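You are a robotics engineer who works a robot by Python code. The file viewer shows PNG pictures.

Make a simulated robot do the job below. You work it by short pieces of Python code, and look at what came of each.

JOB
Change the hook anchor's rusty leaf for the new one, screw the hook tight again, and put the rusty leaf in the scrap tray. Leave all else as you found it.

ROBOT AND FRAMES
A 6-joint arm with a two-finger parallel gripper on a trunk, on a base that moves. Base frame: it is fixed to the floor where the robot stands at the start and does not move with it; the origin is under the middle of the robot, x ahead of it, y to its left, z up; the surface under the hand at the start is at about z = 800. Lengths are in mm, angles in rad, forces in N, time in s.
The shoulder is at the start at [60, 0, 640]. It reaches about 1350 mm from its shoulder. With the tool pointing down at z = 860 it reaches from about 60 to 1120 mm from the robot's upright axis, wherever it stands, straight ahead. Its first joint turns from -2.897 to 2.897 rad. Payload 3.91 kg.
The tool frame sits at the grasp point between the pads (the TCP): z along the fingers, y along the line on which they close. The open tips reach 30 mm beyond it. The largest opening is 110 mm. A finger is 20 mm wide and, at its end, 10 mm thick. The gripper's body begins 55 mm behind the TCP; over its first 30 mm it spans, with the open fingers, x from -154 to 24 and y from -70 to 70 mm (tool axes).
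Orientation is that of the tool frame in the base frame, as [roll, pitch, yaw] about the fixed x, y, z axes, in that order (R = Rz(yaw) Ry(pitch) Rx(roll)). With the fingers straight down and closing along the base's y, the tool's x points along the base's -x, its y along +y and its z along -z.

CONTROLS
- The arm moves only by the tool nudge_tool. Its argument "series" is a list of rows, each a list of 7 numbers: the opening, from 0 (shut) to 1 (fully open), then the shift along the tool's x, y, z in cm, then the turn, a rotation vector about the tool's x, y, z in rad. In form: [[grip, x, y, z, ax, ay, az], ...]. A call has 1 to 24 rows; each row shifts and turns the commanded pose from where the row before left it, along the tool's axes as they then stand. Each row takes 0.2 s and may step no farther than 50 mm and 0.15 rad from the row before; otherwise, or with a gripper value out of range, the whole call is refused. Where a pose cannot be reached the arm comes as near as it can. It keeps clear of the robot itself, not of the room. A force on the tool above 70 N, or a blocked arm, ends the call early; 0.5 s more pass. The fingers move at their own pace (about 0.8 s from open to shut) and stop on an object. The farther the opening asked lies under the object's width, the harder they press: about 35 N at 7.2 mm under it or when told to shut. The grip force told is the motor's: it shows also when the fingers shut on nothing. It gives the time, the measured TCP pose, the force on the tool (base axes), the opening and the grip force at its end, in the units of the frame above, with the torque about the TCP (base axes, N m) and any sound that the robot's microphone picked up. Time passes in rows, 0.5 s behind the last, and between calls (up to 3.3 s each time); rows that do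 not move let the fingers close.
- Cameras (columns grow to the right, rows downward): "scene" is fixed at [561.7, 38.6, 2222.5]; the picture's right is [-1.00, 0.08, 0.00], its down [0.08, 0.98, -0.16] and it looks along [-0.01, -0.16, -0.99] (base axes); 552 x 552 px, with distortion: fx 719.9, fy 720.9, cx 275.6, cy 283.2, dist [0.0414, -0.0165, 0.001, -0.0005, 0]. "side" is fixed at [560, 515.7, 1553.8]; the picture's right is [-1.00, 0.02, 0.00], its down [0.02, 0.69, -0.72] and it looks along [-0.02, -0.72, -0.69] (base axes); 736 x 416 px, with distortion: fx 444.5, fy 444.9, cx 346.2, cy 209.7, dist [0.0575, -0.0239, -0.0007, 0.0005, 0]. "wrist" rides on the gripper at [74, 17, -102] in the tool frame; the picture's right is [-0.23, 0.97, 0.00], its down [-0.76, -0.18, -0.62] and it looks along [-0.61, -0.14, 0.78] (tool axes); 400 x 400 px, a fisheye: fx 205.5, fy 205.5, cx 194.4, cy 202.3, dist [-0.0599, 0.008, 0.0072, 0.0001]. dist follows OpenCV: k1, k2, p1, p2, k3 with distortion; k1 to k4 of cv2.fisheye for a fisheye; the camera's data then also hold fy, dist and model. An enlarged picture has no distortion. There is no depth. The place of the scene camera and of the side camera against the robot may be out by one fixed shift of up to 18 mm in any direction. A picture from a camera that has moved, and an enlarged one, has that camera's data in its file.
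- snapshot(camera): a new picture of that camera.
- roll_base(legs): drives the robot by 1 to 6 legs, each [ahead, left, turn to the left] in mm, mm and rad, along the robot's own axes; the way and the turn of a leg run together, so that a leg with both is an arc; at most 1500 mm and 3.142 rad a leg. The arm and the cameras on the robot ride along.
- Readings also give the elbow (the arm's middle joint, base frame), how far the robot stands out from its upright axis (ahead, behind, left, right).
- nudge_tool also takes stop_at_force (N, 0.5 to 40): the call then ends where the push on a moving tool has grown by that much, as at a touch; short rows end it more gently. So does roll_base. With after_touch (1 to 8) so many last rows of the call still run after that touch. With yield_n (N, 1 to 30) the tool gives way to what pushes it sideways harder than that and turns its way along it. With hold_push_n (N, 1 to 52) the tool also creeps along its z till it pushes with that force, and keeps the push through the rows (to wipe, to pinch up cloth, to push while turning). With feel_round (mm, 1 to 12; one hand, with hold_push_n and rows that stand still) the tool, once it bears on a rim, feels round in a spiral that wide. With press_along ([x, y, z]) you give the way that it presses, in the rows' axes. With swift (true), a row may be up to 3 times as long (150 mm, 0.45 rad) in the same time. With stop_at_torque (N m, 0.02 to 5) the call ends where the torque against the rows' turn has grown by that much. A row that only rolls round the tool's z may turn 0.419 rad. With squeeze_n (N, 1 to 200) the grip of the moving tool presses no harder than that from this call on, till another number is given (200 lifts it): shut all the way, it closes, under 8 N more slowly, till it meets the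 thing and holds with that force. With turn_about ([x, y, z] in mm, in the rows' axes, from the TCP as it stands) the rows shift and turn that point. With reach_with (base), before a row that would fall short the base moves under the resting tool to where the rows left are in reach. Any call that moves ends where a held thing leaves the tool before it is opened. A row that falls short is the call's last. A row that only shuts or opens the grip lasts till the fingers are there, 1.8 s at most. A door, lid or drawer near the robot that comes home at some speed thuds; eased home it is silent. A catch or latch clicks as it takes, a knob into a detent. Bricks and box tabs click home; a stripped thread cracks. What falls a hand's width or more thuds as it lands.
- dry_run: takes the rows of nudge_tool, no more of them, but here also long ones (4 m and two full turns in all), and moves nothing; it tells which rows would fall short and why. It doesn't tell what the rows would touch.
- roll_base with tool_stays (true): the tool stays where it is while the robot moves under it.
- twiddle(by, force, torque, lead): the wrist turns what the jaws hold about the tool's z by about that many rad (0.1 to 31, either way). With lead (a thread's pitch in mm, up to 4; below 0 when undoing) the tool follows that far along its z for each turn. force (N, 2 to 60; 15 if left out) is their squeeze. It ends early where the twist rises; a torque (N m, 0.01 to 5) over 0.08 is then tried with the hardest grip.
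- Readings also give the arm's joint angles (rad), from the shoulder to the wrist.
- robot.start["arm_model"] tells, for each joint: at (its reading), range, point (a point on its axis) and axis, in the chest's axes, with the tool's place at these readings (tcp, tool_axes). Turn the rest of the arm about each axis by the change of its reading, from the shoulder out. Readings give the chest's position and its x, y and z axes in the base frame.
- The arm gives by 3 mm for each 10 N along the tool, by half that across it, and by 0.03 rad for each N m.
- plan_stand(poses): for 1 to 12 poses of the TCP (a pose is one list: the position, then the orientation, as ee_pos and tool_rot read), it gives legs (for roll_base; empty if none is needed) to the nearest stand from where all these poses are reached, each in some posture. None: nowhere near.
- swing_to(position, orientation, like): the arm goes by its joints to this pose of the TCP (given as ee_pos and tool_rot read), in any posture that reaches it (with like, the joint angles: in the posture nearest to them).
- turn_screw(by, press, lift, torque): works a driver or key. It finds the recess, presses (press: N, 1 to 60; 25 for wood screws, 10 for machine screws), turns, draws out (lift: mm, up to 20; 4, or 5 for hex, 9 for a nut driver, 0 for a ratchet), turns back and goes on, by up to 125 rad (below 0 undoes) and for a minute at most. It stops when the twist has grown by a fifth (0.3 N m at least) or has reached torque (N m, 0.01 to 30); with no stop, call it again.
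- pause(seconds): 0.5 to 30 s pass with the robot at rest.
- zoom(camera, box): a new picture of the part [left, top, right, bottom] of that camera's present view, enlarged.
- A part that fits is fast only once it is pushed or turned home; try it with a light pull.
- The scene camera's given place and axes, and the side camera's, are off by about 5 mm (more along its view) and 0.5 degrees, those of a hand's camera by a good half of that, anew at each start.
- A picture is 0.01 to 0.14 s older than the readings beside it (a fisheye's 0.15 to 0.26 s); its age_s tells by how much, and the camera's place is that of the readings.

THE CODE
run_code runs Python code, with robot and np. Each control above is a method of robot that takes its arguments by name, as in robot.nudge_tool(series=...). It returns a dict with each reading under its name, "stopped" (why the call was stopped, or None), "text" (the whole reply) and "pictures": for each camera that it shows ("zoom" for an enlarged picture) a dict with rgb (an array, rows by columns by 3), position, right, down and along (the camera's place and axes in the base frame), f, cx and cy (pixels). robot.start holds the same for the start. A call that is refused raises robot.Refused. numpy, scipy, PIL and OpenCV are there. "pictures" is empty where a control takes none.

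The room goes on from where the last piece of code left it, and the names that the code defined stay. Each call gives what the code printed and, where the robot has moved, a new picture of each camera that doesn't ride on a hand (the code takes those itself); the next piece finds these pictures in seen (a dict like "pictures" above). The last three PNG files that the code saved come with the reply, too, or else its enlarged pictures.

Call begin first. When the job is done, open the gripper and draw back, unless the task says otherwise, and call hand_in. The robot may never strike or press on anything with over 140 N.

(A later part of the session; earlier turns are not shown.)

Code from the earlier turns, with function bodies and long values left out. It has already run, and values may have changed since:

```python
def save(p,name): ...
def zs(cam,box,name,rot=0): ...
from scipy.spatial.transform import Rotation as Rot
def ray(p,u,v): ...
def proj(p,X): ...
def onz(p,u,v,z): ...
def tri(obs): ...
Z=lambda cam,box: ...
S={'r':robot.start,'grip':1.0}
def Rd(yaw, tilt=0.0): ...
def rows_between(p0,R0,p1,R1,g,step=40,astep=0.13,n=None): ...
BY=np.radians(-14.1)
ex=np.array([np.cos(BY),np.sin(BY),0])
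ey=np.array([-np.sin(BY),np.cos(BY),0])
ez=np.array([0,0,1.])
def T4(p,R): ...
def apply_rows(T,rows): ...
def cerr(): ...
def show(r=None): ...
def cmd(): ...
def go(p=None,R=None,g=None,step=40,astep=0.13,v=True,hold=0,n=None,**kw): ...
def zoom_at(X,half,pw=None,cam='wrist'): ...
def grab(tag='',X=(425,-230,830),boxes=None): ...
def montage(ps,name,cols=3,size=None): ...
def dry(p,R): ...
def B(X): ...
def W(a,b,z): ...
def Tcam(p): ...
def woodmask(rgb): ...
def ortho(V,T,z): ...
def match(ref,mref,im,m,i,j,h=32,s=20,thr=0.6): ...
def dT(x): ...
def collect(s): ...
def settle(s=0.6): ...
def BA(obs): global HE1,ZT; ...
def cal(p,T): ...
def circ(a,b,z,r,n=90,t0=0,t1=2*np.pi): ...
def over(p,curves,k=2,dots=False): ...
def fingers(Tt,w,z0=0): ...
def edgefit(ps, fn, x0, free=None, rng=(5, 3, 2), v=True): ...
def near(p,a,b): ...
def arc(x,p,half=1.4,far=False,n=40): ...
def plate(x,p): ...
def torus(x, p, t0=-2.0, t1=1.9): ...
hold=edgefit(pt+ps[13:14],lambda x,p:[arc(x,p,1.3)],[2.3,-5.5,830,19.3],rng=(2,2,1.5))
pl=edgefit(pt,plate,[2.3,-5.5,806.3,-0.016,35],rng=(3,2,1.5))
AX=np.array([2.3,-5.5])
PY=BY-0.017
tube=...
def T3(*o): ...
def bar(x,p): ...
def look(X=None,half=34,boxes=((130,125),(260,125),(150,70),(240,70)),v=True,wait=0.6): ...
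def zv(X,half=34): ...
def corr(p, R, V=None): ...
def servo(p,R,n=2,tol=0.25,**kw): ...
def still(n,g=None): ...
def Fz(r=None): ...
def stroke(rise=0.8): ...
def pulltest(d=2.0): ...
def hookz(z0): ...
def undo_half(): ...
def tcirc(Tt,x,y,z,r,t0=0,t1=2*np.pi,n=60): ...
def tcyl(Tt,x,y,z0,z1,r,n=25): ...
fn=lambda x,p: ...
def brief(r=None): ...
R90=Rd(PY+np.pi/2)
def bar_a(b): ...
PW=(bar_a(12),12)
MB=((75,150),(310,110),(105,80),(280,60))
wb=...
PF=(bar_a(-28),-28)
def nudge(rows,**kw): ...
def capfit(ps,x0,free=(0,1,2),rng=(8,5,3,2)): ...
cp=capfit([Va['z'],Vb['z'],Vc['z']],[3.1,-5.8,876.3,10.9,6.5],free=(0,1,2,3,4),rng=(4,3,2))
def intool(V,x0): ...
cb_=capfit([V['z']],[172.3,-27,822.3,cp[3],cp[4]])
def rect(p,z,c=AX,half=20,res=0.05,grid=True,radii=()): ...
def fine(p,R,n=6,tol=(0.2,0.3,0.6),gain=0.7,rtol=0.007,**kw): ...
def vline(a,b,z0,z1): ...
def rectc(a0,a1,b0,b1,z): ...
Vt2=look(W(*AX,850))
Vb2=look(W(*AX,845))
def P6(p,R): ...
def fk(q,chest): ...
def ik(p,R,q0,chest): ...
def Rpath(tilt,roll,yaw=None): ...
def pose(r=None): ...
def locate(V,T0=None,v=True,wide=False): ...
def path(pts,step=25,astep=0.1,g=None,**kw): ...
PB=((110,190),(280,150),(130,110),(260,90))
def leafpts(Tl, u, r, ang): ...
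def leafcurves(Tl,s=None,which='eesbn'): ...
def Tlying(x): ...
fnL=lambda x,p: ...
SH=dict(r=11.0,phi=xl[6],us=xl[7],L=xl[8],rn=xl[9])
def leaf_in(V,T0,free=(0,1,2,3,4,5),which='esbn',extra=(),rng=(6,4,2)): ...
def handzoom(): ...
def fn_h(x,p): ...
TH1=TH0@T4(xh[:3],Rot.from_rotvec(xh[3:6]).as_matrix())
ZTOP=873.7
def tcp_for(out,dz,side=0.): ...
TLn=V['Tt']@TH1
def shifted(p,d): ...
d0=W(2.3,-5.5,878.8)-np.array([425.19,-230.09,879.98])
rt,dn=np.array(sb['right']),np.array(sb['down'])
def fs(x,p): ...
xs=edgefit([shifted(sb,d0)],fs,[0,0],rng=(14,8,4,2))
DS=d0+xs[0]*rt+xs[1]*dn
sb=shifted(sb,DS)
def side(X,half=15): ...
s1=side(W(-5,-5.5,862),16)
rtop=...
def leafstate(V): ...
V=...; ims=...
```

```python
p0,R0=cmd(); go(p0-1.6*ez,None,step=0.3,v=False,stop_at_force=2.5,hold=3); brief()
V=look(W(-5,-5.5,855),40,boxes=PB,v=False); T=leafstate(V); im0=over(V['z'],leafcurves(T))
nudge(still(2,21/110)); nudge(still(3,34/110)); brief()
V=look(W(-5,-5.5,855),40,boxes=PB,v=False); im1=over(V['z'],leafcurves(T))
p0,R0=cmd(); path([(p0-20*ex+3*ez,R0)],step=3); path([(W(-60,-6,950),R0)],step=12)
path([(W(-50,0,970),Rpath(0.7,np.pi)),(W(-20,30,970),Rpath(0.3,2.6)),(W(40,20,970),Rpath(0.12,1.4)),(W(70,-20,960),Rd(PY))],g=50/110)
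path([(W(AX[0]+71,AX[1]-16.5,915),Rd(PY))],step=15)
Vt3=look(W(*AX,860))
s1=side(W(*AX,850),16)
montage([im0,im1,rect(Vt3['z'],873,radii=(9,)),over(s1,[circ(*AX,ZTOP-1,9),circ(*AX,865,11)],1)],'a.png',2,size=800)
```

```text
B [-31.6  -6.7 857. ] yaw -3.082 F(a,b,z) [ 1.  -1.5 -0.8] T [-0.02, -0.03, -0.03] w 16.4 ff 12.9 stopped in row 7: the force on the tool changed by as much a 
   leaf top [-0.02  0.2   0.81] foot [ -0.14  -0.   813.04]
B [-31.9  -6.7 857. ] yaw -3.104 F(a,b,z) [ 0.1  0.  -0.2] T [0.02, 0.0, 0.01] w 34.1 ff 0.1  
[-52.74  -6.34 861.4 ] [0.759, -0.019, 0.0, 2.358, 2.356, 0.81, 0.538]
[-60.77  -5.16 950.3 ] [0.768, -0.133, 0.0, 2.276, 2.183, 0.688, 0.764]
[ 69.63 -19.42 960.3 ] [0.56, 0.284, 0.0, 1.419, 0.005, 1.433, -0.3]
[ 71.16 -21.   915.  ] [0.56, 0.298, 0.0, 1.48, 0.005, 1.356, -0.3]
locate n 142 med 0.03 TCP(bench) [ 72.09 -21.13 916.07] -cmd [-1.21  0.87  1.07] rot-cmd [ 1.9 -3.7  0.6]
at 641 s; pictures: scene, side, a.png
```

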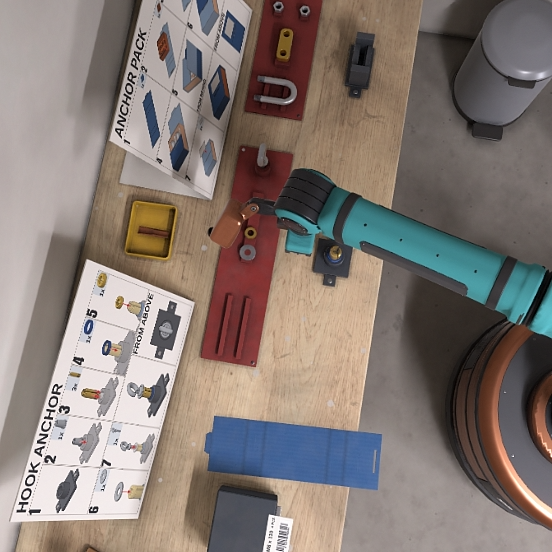

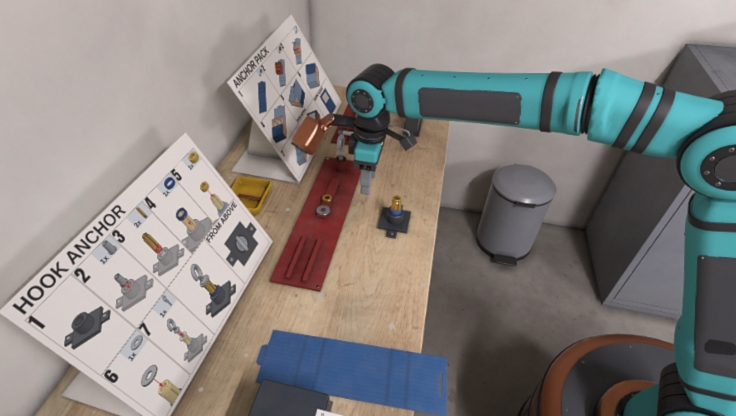

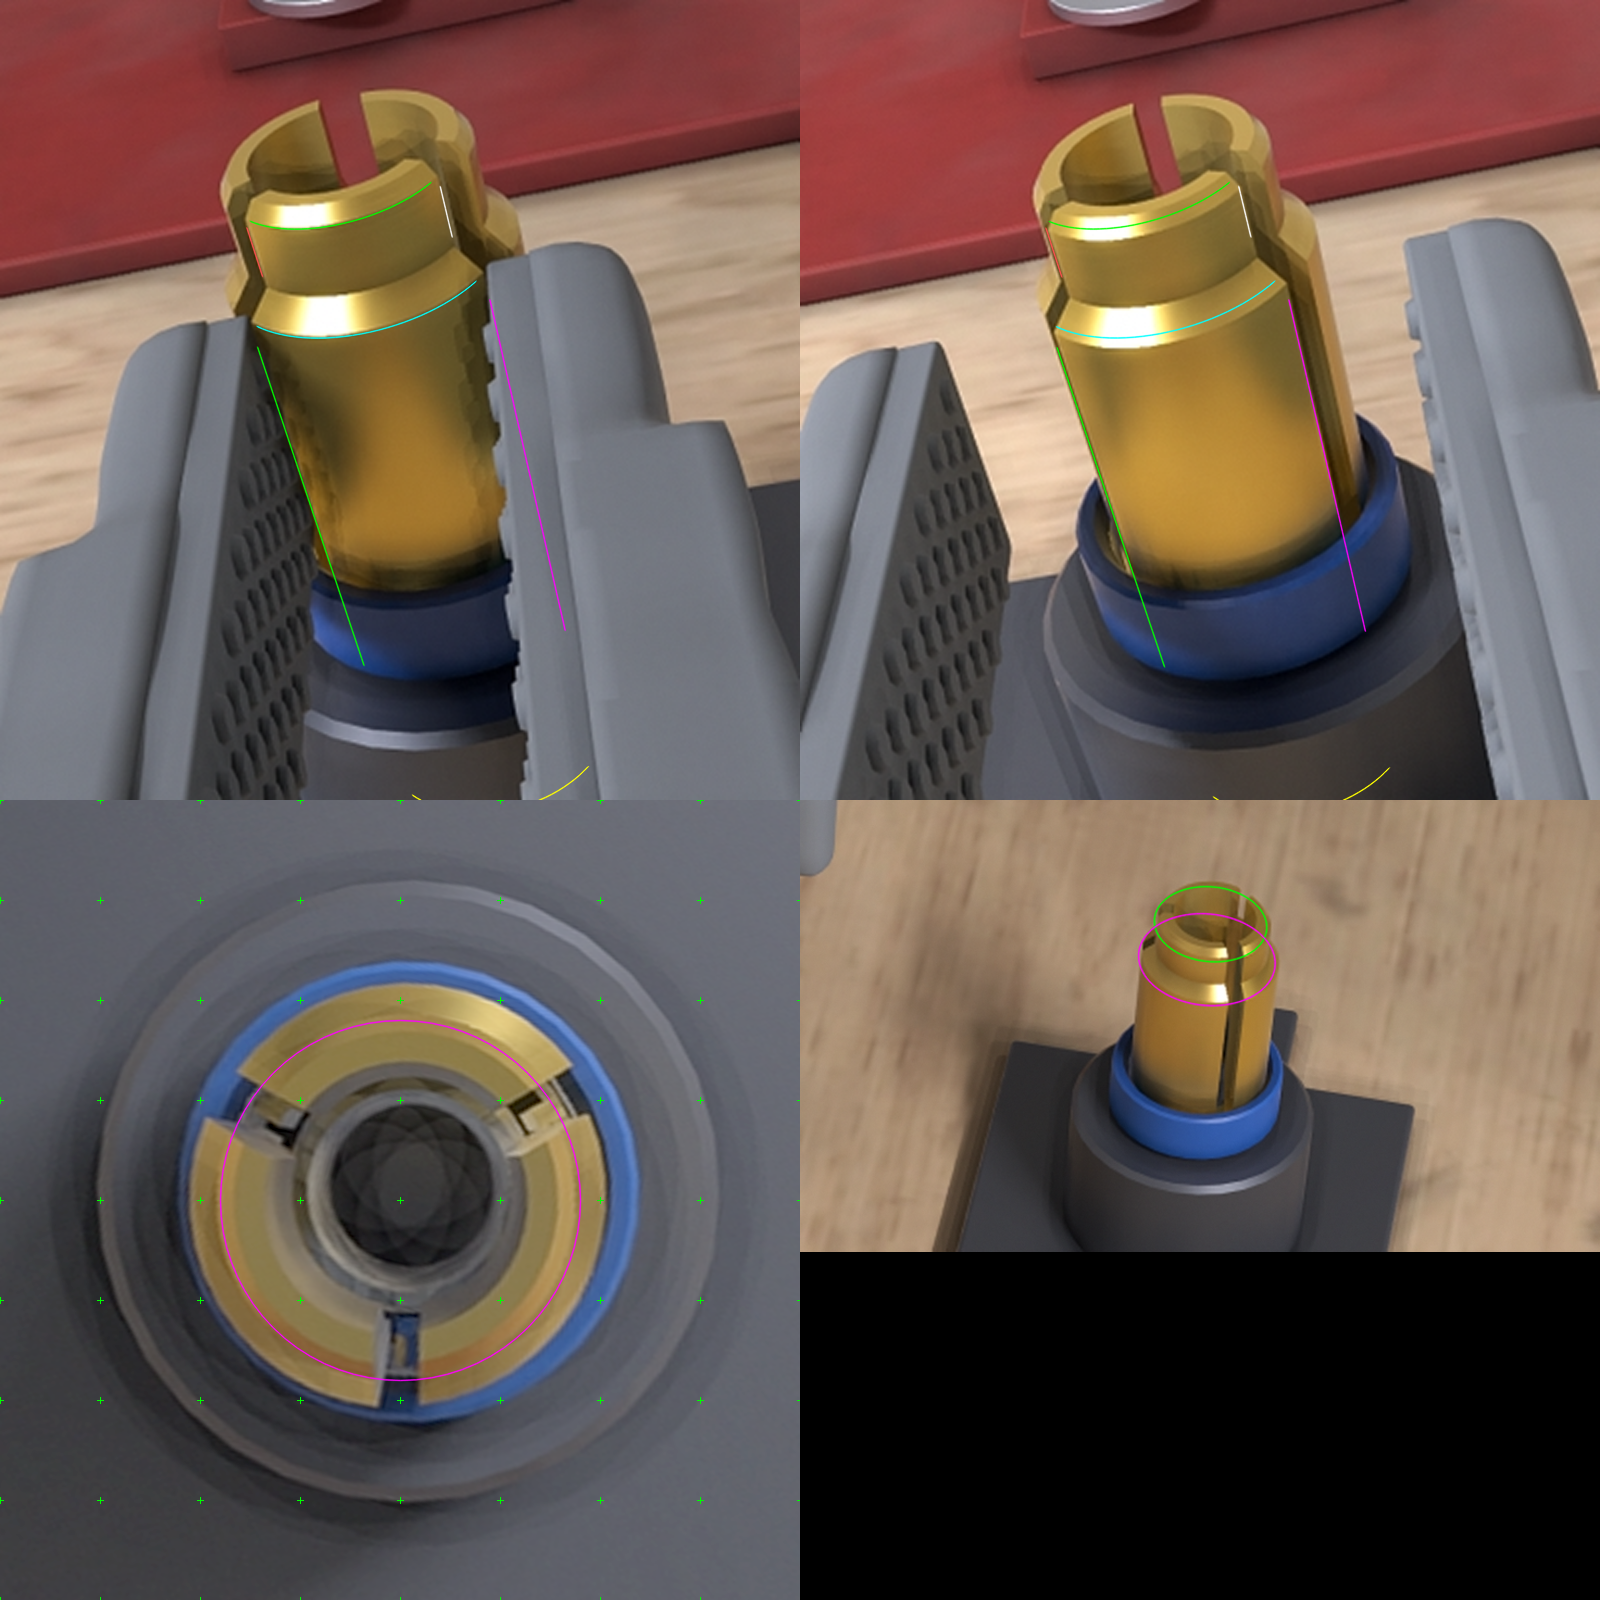

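```python
path([(W(100,-25,950),Rd(PY+0.8)),(W(*cb_[:2],900),R90)],g=36/110)
path([(W(*cb_[:2],866),R90)],step=10)
V=look(W(*PF,818),boxes=MB)
cb2=capfit([V['z']],cb_,free=(0,1)); im=over(V['z'],[circ(*cb2[:4])])
go(*corr(W(*cb2[:2],849),R90),step=4,v=False,stop_at_force=4)
V=fine(W(*cb2[:2],844.6),R90,tol=(0.4,0.35,0.3),boxes=MB,n=5); brief()
nudge(still(2,27/110)); nudge(still(6,0),squeeze_n=20); brief()
V0=look(W(*PF,820),boxes=MB); x0,c0=intool(V0,[0,0,21.7,cp[3],cp[4]])
nudge([[0,0,0,-0.1,0,0,0]]*6+still(3)); brief()
V1=look(W(*PF,825),boxes=MB); x1,c1=intool(V1,x0)
montage([im,over(V0['z'],c0),over(V1['z'],c1)],'a.png',3,size=660)
```

```text
[171.74 -24.91 901.6 ] [0.529, 0.471, 0.0, 1.25, 0.003, 1.414, -1.841]
[171.43 -26.54 868.3 ] [0.529, 0.478, 0.0, 1.3, 0.003, 1.356, -1.84]
locate n 99 med 0.04 TCP(bench) [170.74 -26.15 867.62] -cmd [-1.62  0.82  1.62] rot-cmd [ 2.5 -2.7  0.6]
fit [172.43 -27.04 822.99  11.08   6.49] n 76 med px 0.24
  e [ 0.28 -0.39  5.34] [ 2.4 -2.3  0.3]
  e [ 0.17 -0.15  1.63] [ 2.3 -2.3  0.5]
  e [ 0.06  0.09 -0.22] [ 2.3 -2.1  0.4]
B [173.8 -26.2 843. ] yaw 1.573 F(a,b,z) [-0.  -0.2 -0.2] T [0.0, 0.0, -0.01] w 36.9 ff 0.0  
B [173.4 -27.5 845.8] yaw 1.573 F(a,b,z) [ 0.1 -0.1  0.2] T [0.01, 0.05, -0.02] w 22.0 ff 20.7  
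locate n 70 med 0.04 TCP(bench) [172.48 -27.5  845.15] -cmd [-1.38  0.08  2.66] rot-cmd [1.  0.4 1.5]
fit [-0.84 -0.19 22.61 11.08  6.49] n 115 med px 0.24
B [173.4 -27.4 851.7] yaw 1.573 F(a,b,z) [-0.3 -0.3 -0.2] T [-0.01, 0.01, 0.01] w 22.0 ff 20.9  
locate n 78 med 0.05 TCP(bench) [172.2  -27.53 850.39] -cmd [-1.67  0.04  1.9 ] rot-cmd [1.2 0.2 1.4]
fit [-0.65 -0.06 22.19 11.08  6.49] n 116 med px 0.27
at 658 s; pictures: scene, side, a.png
```

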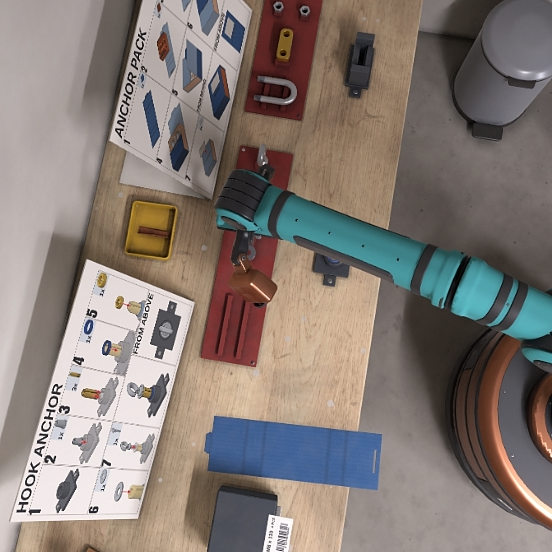

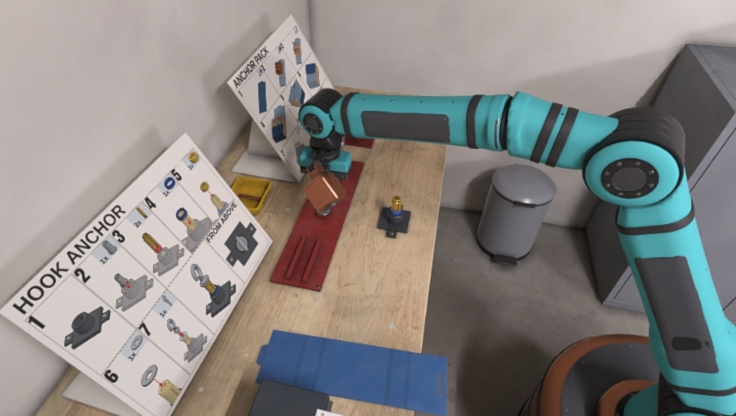

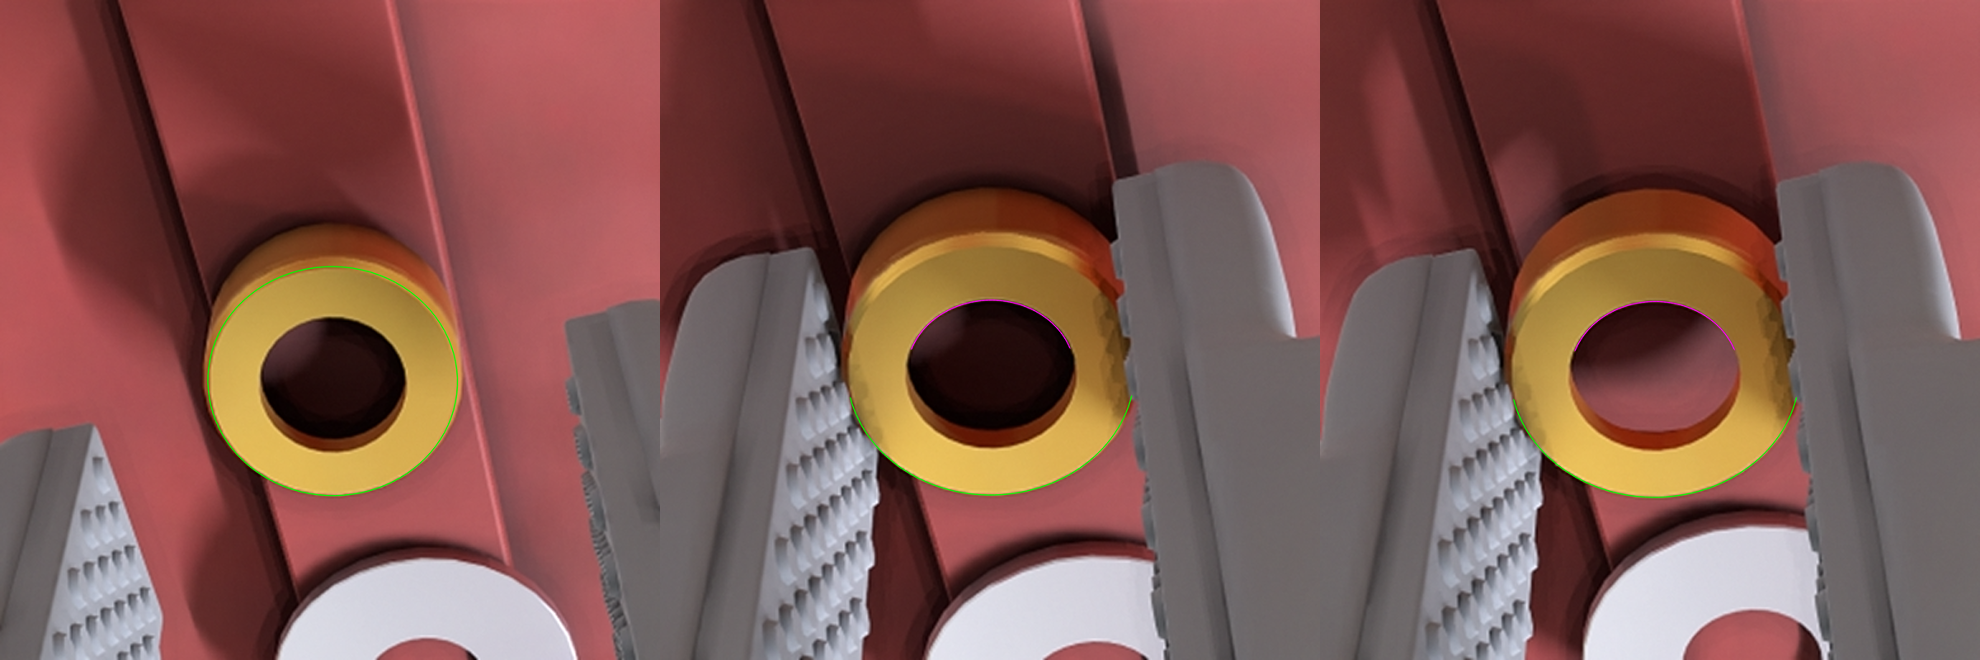

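```python
path([(W(165,-27,880),R90)],step=4)
path([(W(60,-10,918),R90),(W(*AX,915),R90)],step=6)
V=look(W(*AX,880)); x1,c1=intool(V,x1)
off=R90@np.array([x1[0]*0.8,x1[1]*0.5,0])
PC=W(AX[0]-0.1,AX[1]-0.1,0)-off; print(B(PC))
go(*corr(PC+908*ez,R90),step=2,v=False)
V=fine(PC+906*ez,R90,tol=(0.25,0.25,0.7),X=W(*AX,875)); im0=over(V['z'],[circ(*AX,873.7,8)])
p0,R0=cmd(); go(p0-10*ez,None,step=0.5,v=False,stop_at_force=3,hold=2); brief()
V=look(W(*AX,870)); x2,c2=intool(V,x1); print('cap top',B((V['Tt']@np.r_[x2[:3],1])[:3]))
montage([im0,over(V['z'],c2)],'a.png',2)
```

```text
[163.43 -26.28 882.4 ] [0.532, 0.461, 0.0, 1.3, 0.002, 1.37, -1.843]
[  2.46  -5.67 917.6 ] [0.569, 0.176, 0.0, 1.644, 0.002, 1.311, -1.88]
locate n 122 med 0.04 TCP(bench) [  1.48  -5.01 916.61] -cmd [-0.82  0.49  1.61] rot-cmd [-2.5 -5.7  1.6]
fit [-0.82 -0.19 22.73 11.08  6.49] n 111 med px 0.24
[ 2.09 -6.26  0.  ]
  e [-0.52  0.81  2.18] [-0.4  5.2  1.5]
  e [0.35 0.1  0.66] [-0.2 -2.3  1.4]
  e [-0.66  0.12  0.05] [-0.3 -1.9  1.4]
  e [ 0.37 -0.53  0.45] [-0.2 -2.4  1.5]
  e [ 0.15  0.59 -0.13] [-0.  -2.4  1.4]
  e [ 0.14  0.62 -0.14] [-0.1 -2.4  1.4]
  e [ 0.23 -0.19 -0.76] [-0.2 -2.3  1.4]
B [  2.1  -6.7 899.3] yaw 1.573 F(a,b,z) [-0.8  0.4  1.5] T [0.05, 0.01, 0.0] w 22.0 ff 20.5 stopped in row 19: the force on the tool changed by as much  
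locate n 100 med 0.04 TCP(bench) [  1.71  -6.49 898.71] -cmd [-0.39  0.2  -0.59] rot-cmd [-1.  -1.9 -0.4]
fit [-0.81 -0.15 22.59 11.08  6.49] n 118 med px 0.25
cap top [  1.93  -5.65 876.13]
at 681 s; pictures: scene, side, a.png
```

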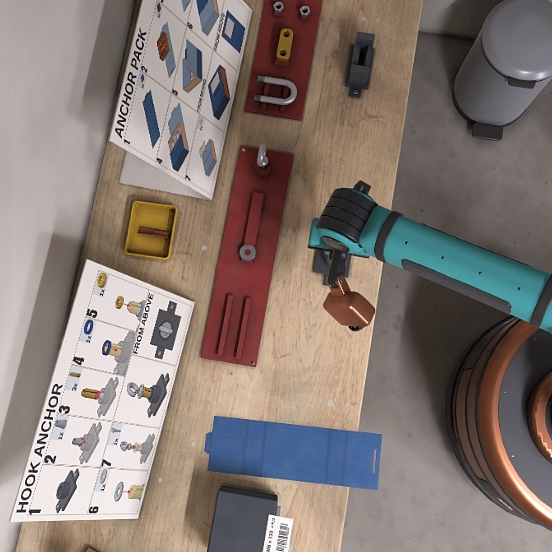

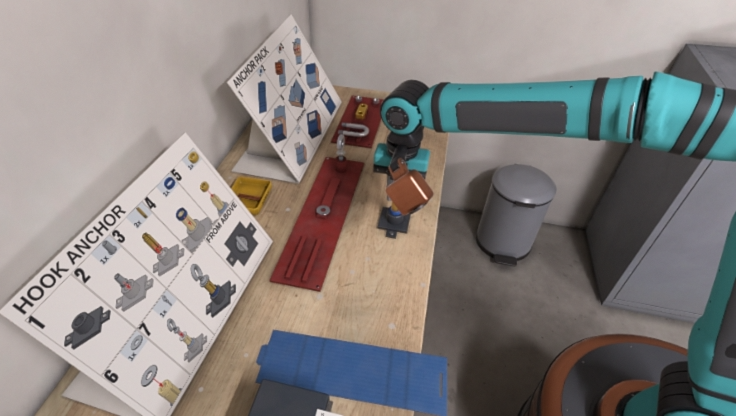

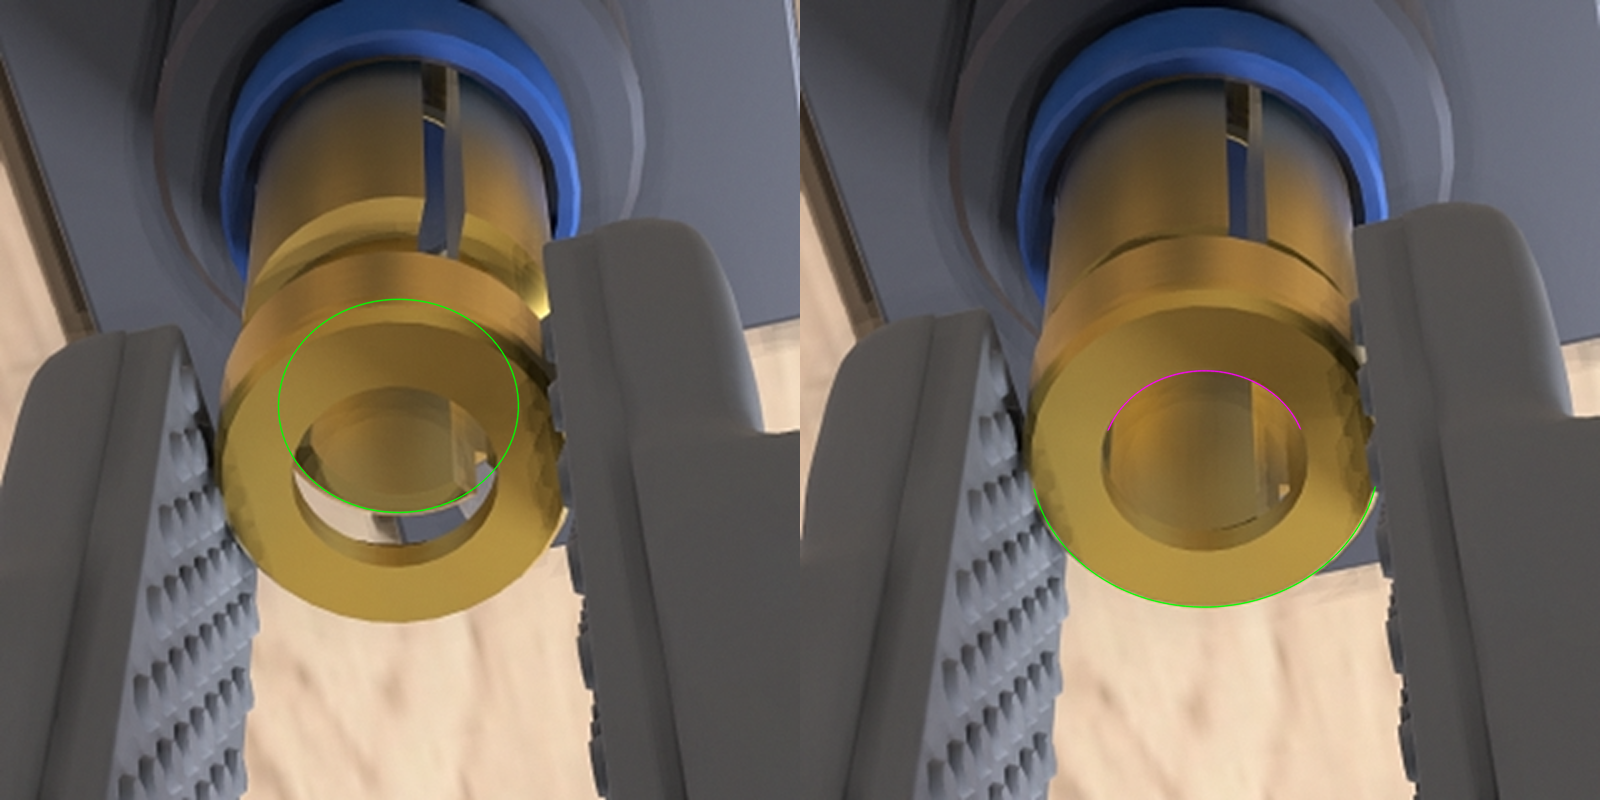

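```python
nudge(still(2,27/110)); nudge(still(2,36/110)); brief()
p0,R0=cmd(); go(p0+22*ez,None,step=4,v=False)
Va=look(W(*AX,870))
path([(W(*AX,935),Rd(PY))],g=46/110); Vb=look(W(*AX,870))
cp2=capfit([Va['z'],Vb['z']],[2.1,-5.6,876.3,cp[3],cp[4]],rng=(4,3,2)); im0=over(Vb['z'],[circ(*cp2[:4])])
path([(W(90,0,935),Rd(PY+0.8)),(W(*wb[:2],900),R90)])
path([(W(*wb[:2],862),R90)],step=10)
V=look(W(*PW,815),boxes=MB)
wb2=capfit([V['z']],wb,free=(0,1))
go(*corr(W(*wb2[:2],843),R90),step=4,v=False,stop_at_force=4)
V=fine(W(*wb2[:2],840.0),R90,tol=(0.4,0.35,0.6),boxes=MB,n=5); brief()
nudge(still(2,35/110)); nudge(still(6,0),squeeze_n=16); brief()
nudge([[0,0,0,-0.1,0,0,0]]*8+still(3)); brief()
V1=look(W(*PW,823),boxes=MB); xw,c1=intool(V1,[0,0,23.5,15.83,6.54])
montage([im0,over(V1['z'],c1)],'a.png',2)
```

```text
B [  1.4  -7.9 898.1] yaw 1.573 F(a,b,z) [-0.3 -0.2  0. ] T [0.0, -0.02, -0.05] w 35.9 ff 0.0  
locate n 126 med 0.04 TCP(bench) [  2.61  -7.01 920.86] -cmd [ 0.52 -0.32 -0.44] rot-cmd [ 0.1  0.4 -0.5]
[  3.01  -5.43 935.1 ] [0.567, 0.176, 0.0, 1.609, 0.0, 1.356, -0.3]
locate n 188 med 0.02 TCP(bench) [  2.82  -5.22 935.09] -cmd [0.52 0.28 0.09] rot-cmd [ 1.3  4.6 -5. ]
fit [  2.14  -5.65 876.6   11.08   6.49] n 146 med px 0.38
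[172.79  11.13 901.3 ] [0.487, 0.457, 0.0, 1.272, 0.005, 1.408, -1.796]
[173.16  10.91 861.9 ] [0.487, 0.466, 0.0, 1.33, 0.005, 1.344, -1.794]
locate n 57 med 0.07 TCP(bench) [172.22  11.01 862.27] -cmd [-0.24 -1.08  0.27] rot-cmd [ 5.4 -0.2 -3.6]
fit [172.41  12.12 816.63  15.83   6.54] n 80 med px 0.24
  e [ 0.08 -0.04  2.97] [-2.9  0.5 -3.7]
  e [-0.02  0.2   1.27] [-2.9  0.4 -3.6]
  e [-0.22  0.48  0.11] [-2.8  0.7 -3.7]
  e [-0.19 -0.16  0.07] [-2.8  0.9 -3.6]
B [173.4  11.8 838.5] yaw 1.567 F(a,b,z) [ 0.1 -0.1 -0.2] T [0.02, 0.02, -0.01] w 46.0 ff 0.1  
B [171.5  11.3 839.6] yaw 1.566 F(a,b,z) [ 0.  -0.2  0.3] T [-0.01, 0.0, 0.0] w 30.5 ff 13.1  
B [173.4  12.6 847.8] yaw 1.566 F(a,b,z) [-0.1 -0.5 -0. ] T [0.03, -0.01, -0.02] w 30.5 ff 13.4  
locate n 39 med 0.10 TCP(bench) [171.74  12.04 847.6 ] -cmd [-0.9  -0.87 -0.16] rot-cmd [ 4.9 -4.4 -7. ]
fit [-0.48 -0.1  22.68 15.83  6.54] n 117 med px 0.04
at 705 s; pictures: scene, side, a.png
```

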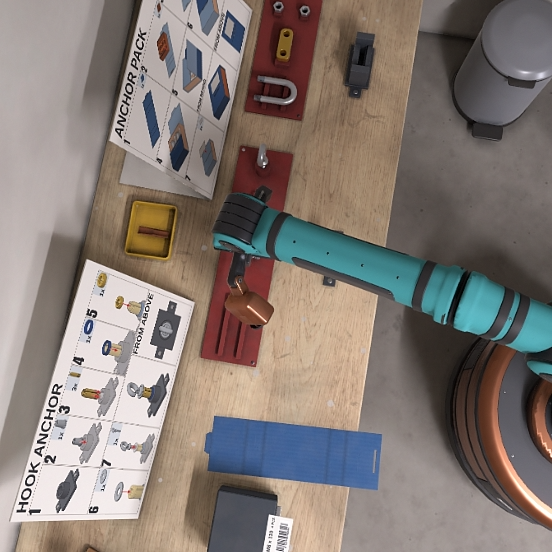

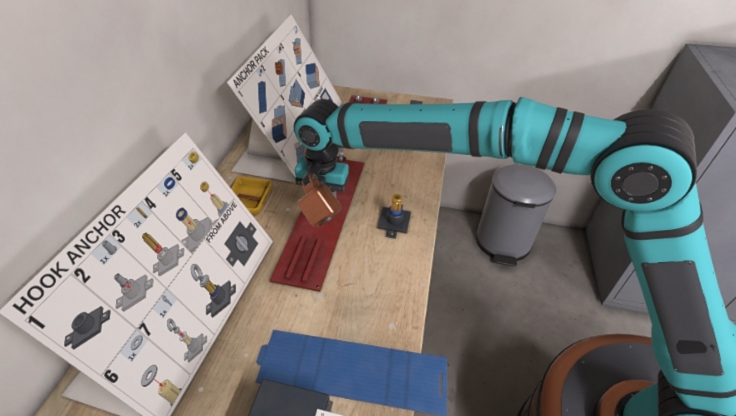

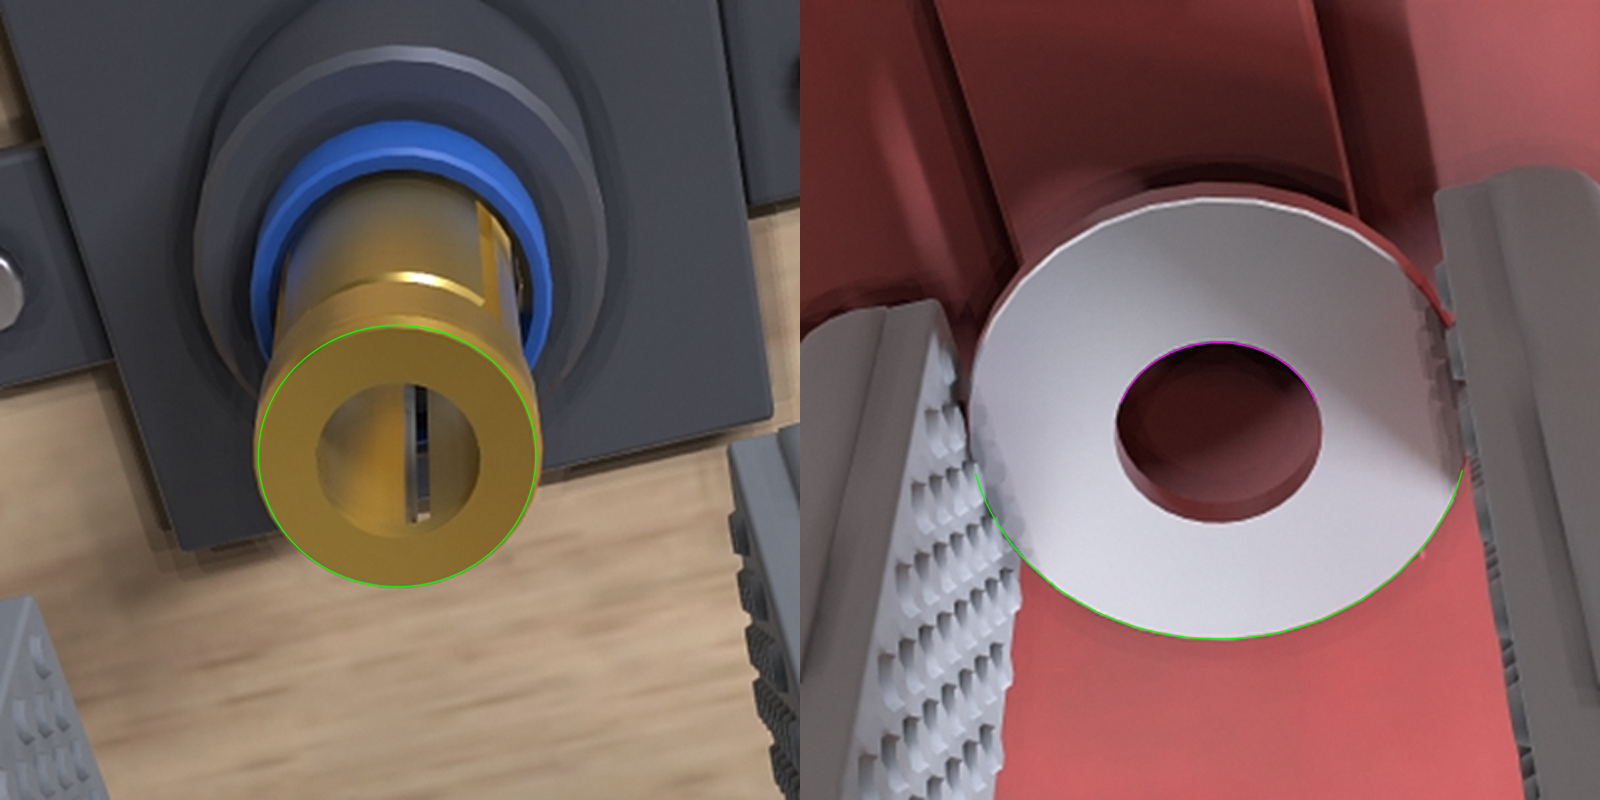

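```python
path([(W(165,12,880),R90)],step=4)
path([(W(60,0,918),R90),(W(*AX,915),R90)],step=6)
V=look(W(*AX,885)); xw,c1=intool(V,xw)
off=R90@np.array([xw[0],xw[1],0]); PCw=W(2.2,-5.6,0)-off; print(B(PCw))
zt=878.9+xw[2]
go(*corr(PCw+(zt+4)*ez,R90),step=2,v=False)
V=fine(PCw+(zt+1.5)*ez,R90,tol=(0.25,0.25,0.7),gain=0.6,n=7)
p0,R0=cmd(); go(p0-4*ez,None,step=0.4,v=False,stop_at_force=2.5,hold=2); brief()
V=look(W(*AX,876)); x2,c2=intool(V,xw); print('washer top',B((V['Tt']@np.r_[x2[:3],1])[:3]))
montage([over(V['z'],c2)],'a.png',1)
```

```text
[164.48  10.59 879.5 ] [0.489, 0.445, 0.0, 1.328, 0.002, 1.361, -1.794]
[  3.35  -4.73 914.1 ] [0.567, 0.18, 0.0, 1.644, 0.002, 1.312, -1.873]
locate n 116 med 0.04 TCP(bench) [  2.53  -4.72 915.12] -cmd [0.23 0.78 0.12] rot-cmd [-1.3 -2.8 -3.3]
fit [-0.48 -0.17 22.89 15.83  6.54] n 119 med px 0.24
[ 2.03 -6.08  0.  ]
  e [-0.18  0.24  2.28] [ 1.2  7.9 -3.5]
  e [-0.47  0.33  1.7 ] [ 1.7  0.3 -3.6]
  e [ 0.6  -0.32  0.11] [ 1.8  0.2 -3.6]
  e [-0.18 -0.08  0.04] [ 1.6  0.3 -3.5]
B [  3.3  -7.3 901.1] yaw 1.566 F(a,b,z) [ 0.1 -1.   1.9] T [-0.02, -0.01, 0.0] w 30.5 ff 13.0 stopped in row 9: the force on the tool changed by as much a 
locate n 112 med 0.04 TCP(bench) [  1.66  -6.61 901.29] -cmd [-1.63  0.71  0.19] rot-cmd [-0.8  0.3  1.6]
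fit [-0.51 -0.18 22.92 15.83  6.54] n 118 med px 0.23
washer top [  1.83  -6.07 878.37]
at 723 s; pictures: scene, side, a.png
```

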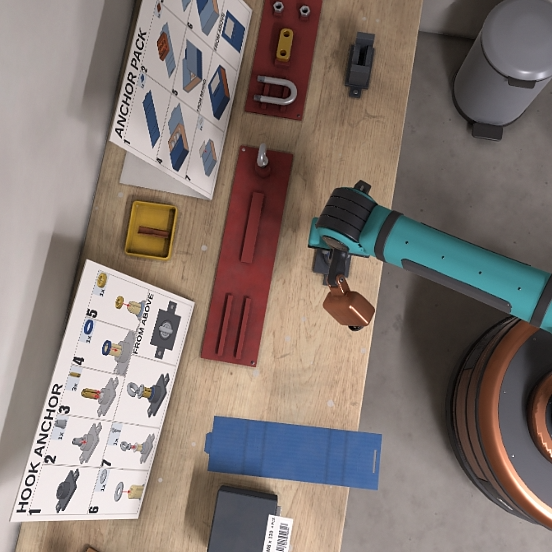

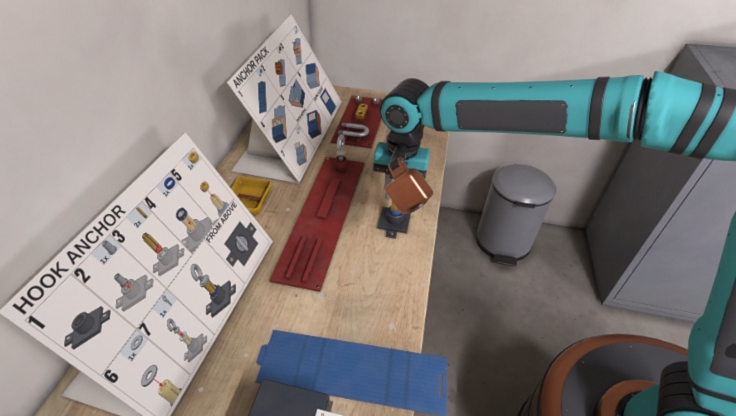

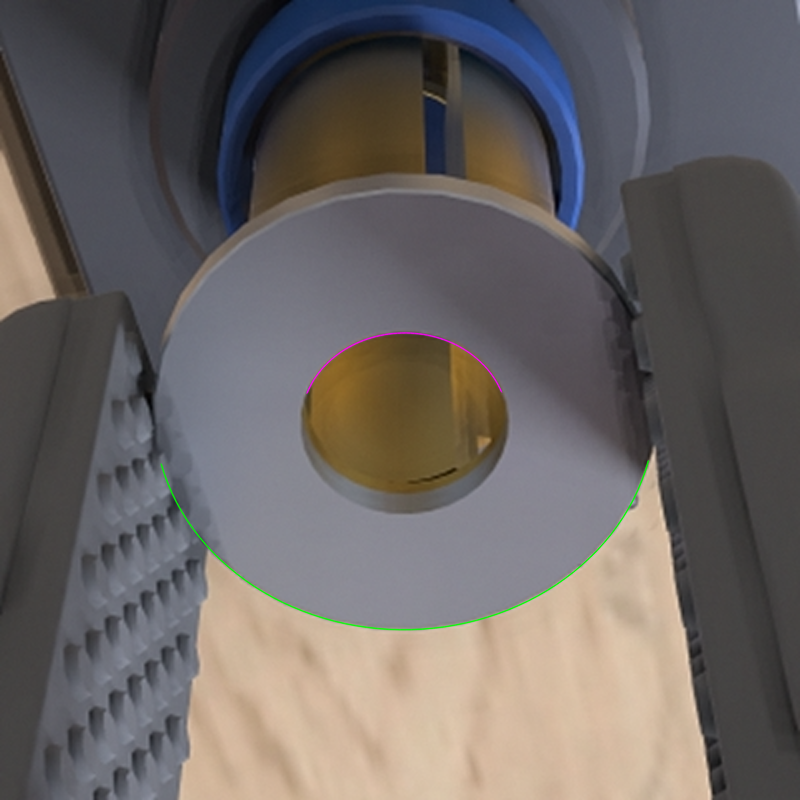

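```python
nudge(still(2,35/110)); nudge(still(2,46/110)); brief()
p0,R0=cmd(); go(p0+22*ez,None,step=4,v=False)
Va=look(W(*AX,872))
path([(W(AX[0]+72,AX[1]-16.5,930),Rd(PY))],g=60/110); Vt4=look(W(*AX,870))
w3=capfit([Va['z'],Vt4['z']],[2.0,-5.8,878.8,15.83,6.54],rng=(4,3,2))
ims=[rect(Vt4['z'],878.8,radii=(6,))]
path([(W(100,-60,975),Rd(PY+0.8)),(W(*tube[:2],965),R90)])
Vh1=look(W(*tube[:2],880),40)
path([(W(tube[0]-25,tube[1],965),Rd(PY+0.1))])
Vh2=look(W(*tube[:2],880),40)
path([(W(*tube[:2],965),R90)])
hk2=edgefit([Vh1['z'],Vh2['z']],lambda x,p:torus(x,p,-1.6,1.6),[tube[0],tube[1],887.3,16.75,5.45,np.pi/2],free=[0,1,2,5],rng=(25,14,8,4,2))
ims+=[over(v['z'],torus(hk2,v['z'],-1.6,1.6)) for v in (Vh1,Vh2)]
montage(ims,'a.png',3,size=660)
```

```text
B [  3.2  -6.8 901.3] yaw 1.566 F(a,b,z) [ 0.1  0.2 -0. ] T [-0.02, 0.02, 0.01] w 46.2 ff 0.0  
locate n 125 med 0.04 TCP(bench) [  1.54  -6.14 923.11] -cmd [-1.74  1.18  0.01] rot-cmd [0.8 2.2 1.5]
[ 73.58 -20.8  930.8 ] [0.559, 0.298, 0.0, 1.456, 0.005, 1.388, -0.3]
locate n 168 med 0.03 TCP(bench) [ 73.07 -20.67 929.84] -cmd [-1.23  1.33 -0.16] rot-cmd [ 4.7 -0.5  3. ]
fit [  1.87  -6.28 879.04  15.83   6.54] n 157 med px 0.46
[ 169.18 -161.24  965.3 ] [0.672, 0.565, 0.0, 0.981, 0.0, 1.588, -1.988]
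locate n 169 med 0.06 TCP(bench) [ 168.2  -160.25  964.48] -cmd [-1.53  2.38 -0.52] rot-cmd [-2.5  1.9  5.2]
[ 144.27 -160.59  965.6 ] [0.684, 0.518, 0.0, 1.058, 0.003, 1.562, -0.527]
locate n 178 med 0.03 TCP(bench) [ 143.94 -160.34  964.91] -cmd [-0.79  2.29 -0.09] rot-cmd [ 3.7 -0.1  6.4]
[ 169.03 -161.07  965.  ] [0.672, 0.567, 0.0, 0.979, 0.002, 1.59, -1.986]
fit [ 171.02 -166.92  887.48   16.75    5.45    1.55] n 179 med px 0.27
at 744 s; pictures: scene, side, a.png
```

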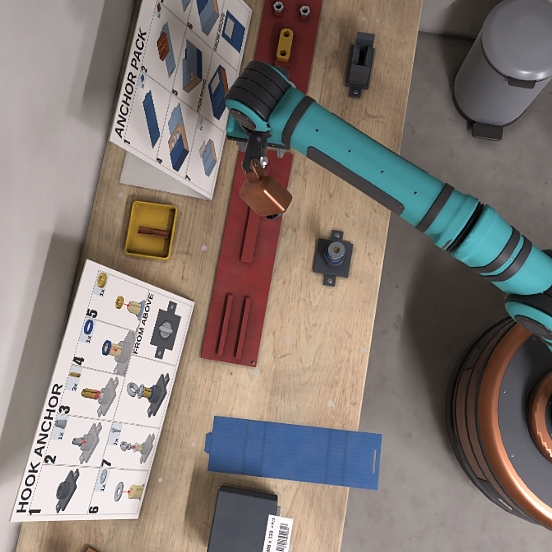

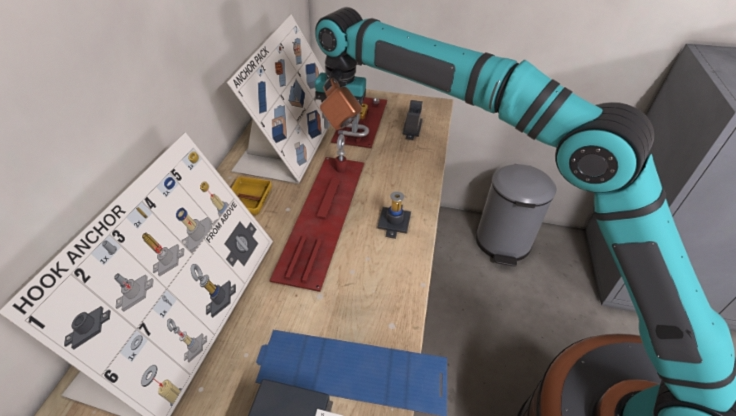

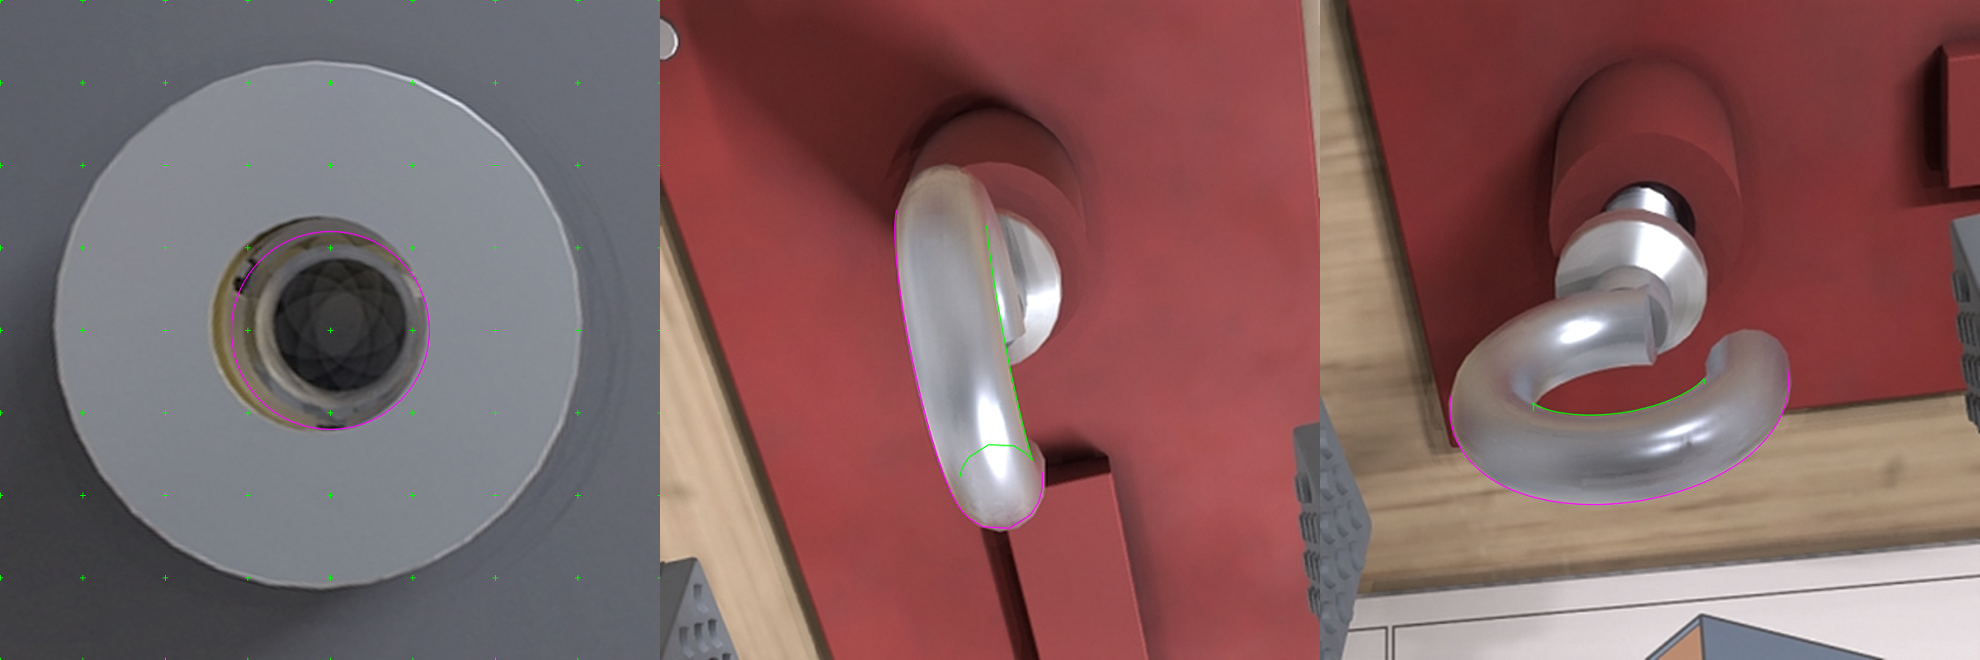

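```python
eye=W(*hk2[:3]); piv=W(tube[0],tube[1],824.0); up=(eye-piv)/np.linalg.norm(eye-piv); print(up@ex,up@ey)
cl=eye-27.5*up; clb=B(cl)
col=edgefit([Vh2['z'],Vh1['z']],lambda x,p:[circ(x[0],x[1],x[2],x[3],40,0.3,2.0)] if p is Vh2['z'] else [circ(x[0],x[1],x[2],x[3],40,2.2,3.8)],[clb[0],clb[1],clb[2],10.3],free=[0,1],rng=(6,3,2)); print('pred collar',clb)
Rl=Rot.from_rotvec(np.cross(ez,up)).as_matrix()@Rd(BY+hk2[5])
PH=eye+11*up
go(PH+45*up,Rl,g=36/110,step=10,v=False)
V=look()
go(*corr(PH+3*up,Rl),step=6,v=False,stop_at_force=4)
V=fine(PH,Rl,tol=(0.35,0.35,0.8),n=4)
nudge(still(2,15/110)); nudge(still(5,0),squeeze_n=200); brief()
V=look(W(*tube[:2],870),40)
p0,R0=cmd(); go(p0+45*up,None,step=2.5,v=False,stop_at_force=5); brief()
p0,R0=cmd(); path([(p0+25*ez,R0),(W(tube[0]-10,tube[1]+10,1000),R90)],step=8,astep=0.03)
V2=look(W(tube[0]-10,tube[1]+10,925),34)
montage([over(Vh2['z'],[circ(*col)]),V['z'],over(V2['z'],tcyl(V2['Tt'],0,0,60,88,5.88)+[tcirc(V2['Tt'],0,0,89.3,5.88,-0.9,1.3)])],'a.png',3,size=660)
```

```text
0.020273166312134598 -0.06740766090787141
fit [ 170.01 -164.27  860.05   10.3 ] n 57 med px 0.51
pred collar [ 170.46 -165.06  860.05]
locate n 153 med 0.06 TCP(bench) [ 171.05 -168.78  943.04] -cmd [-1.11  1.91 -0.3 ] rot-cmd [ 2.  -1.9  4.9]
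  e [ 0.53 -0.52  2.51] [ 2.3 -2.   5. ]
  e [ 0.45 -0.16  0.72] [-5.2 -0.6 -3.7]
  e [-0.16 -0.31  0.11] [ 4.5 -0.3 -3.7]
B [ 172.9 -167.1  898.2] yaw 1.558 F(a,b,z) [-0.1  0.2  1.4] T [0.07, -0.06, -0.02] w 10.5 ff 34.9  
locate n 104 med 0.06 TCP(bench) [ 171.2  -167.17  898.95] -cmd [-0.52  2.24 -0.54] rot-cmd [-1.7  2.5  4.8]
B [ 172.2 -169.2  918.3] yaw 1.558 F(a,b,z) [ 0.2 -0.3 -1. ] T [0.04, 0.03, -0.04] w 10.5 ff 34.9 stopped in row 11: the force on the tool changed by as much  
[ 159.56 -152.94  999.8 ] [0.668, 0.546, 0.0, 0.948, -0.003, 1.637, -1.983]
locate n 220 med 0.06 TCP(bench) [ 158.66 -152.4   999.93] -cmd [-1.07  0.23 -0.07] rot-cmd [-7.2 -1.3  5.2]
at 761 s; pictures: scene, side, a.png
```

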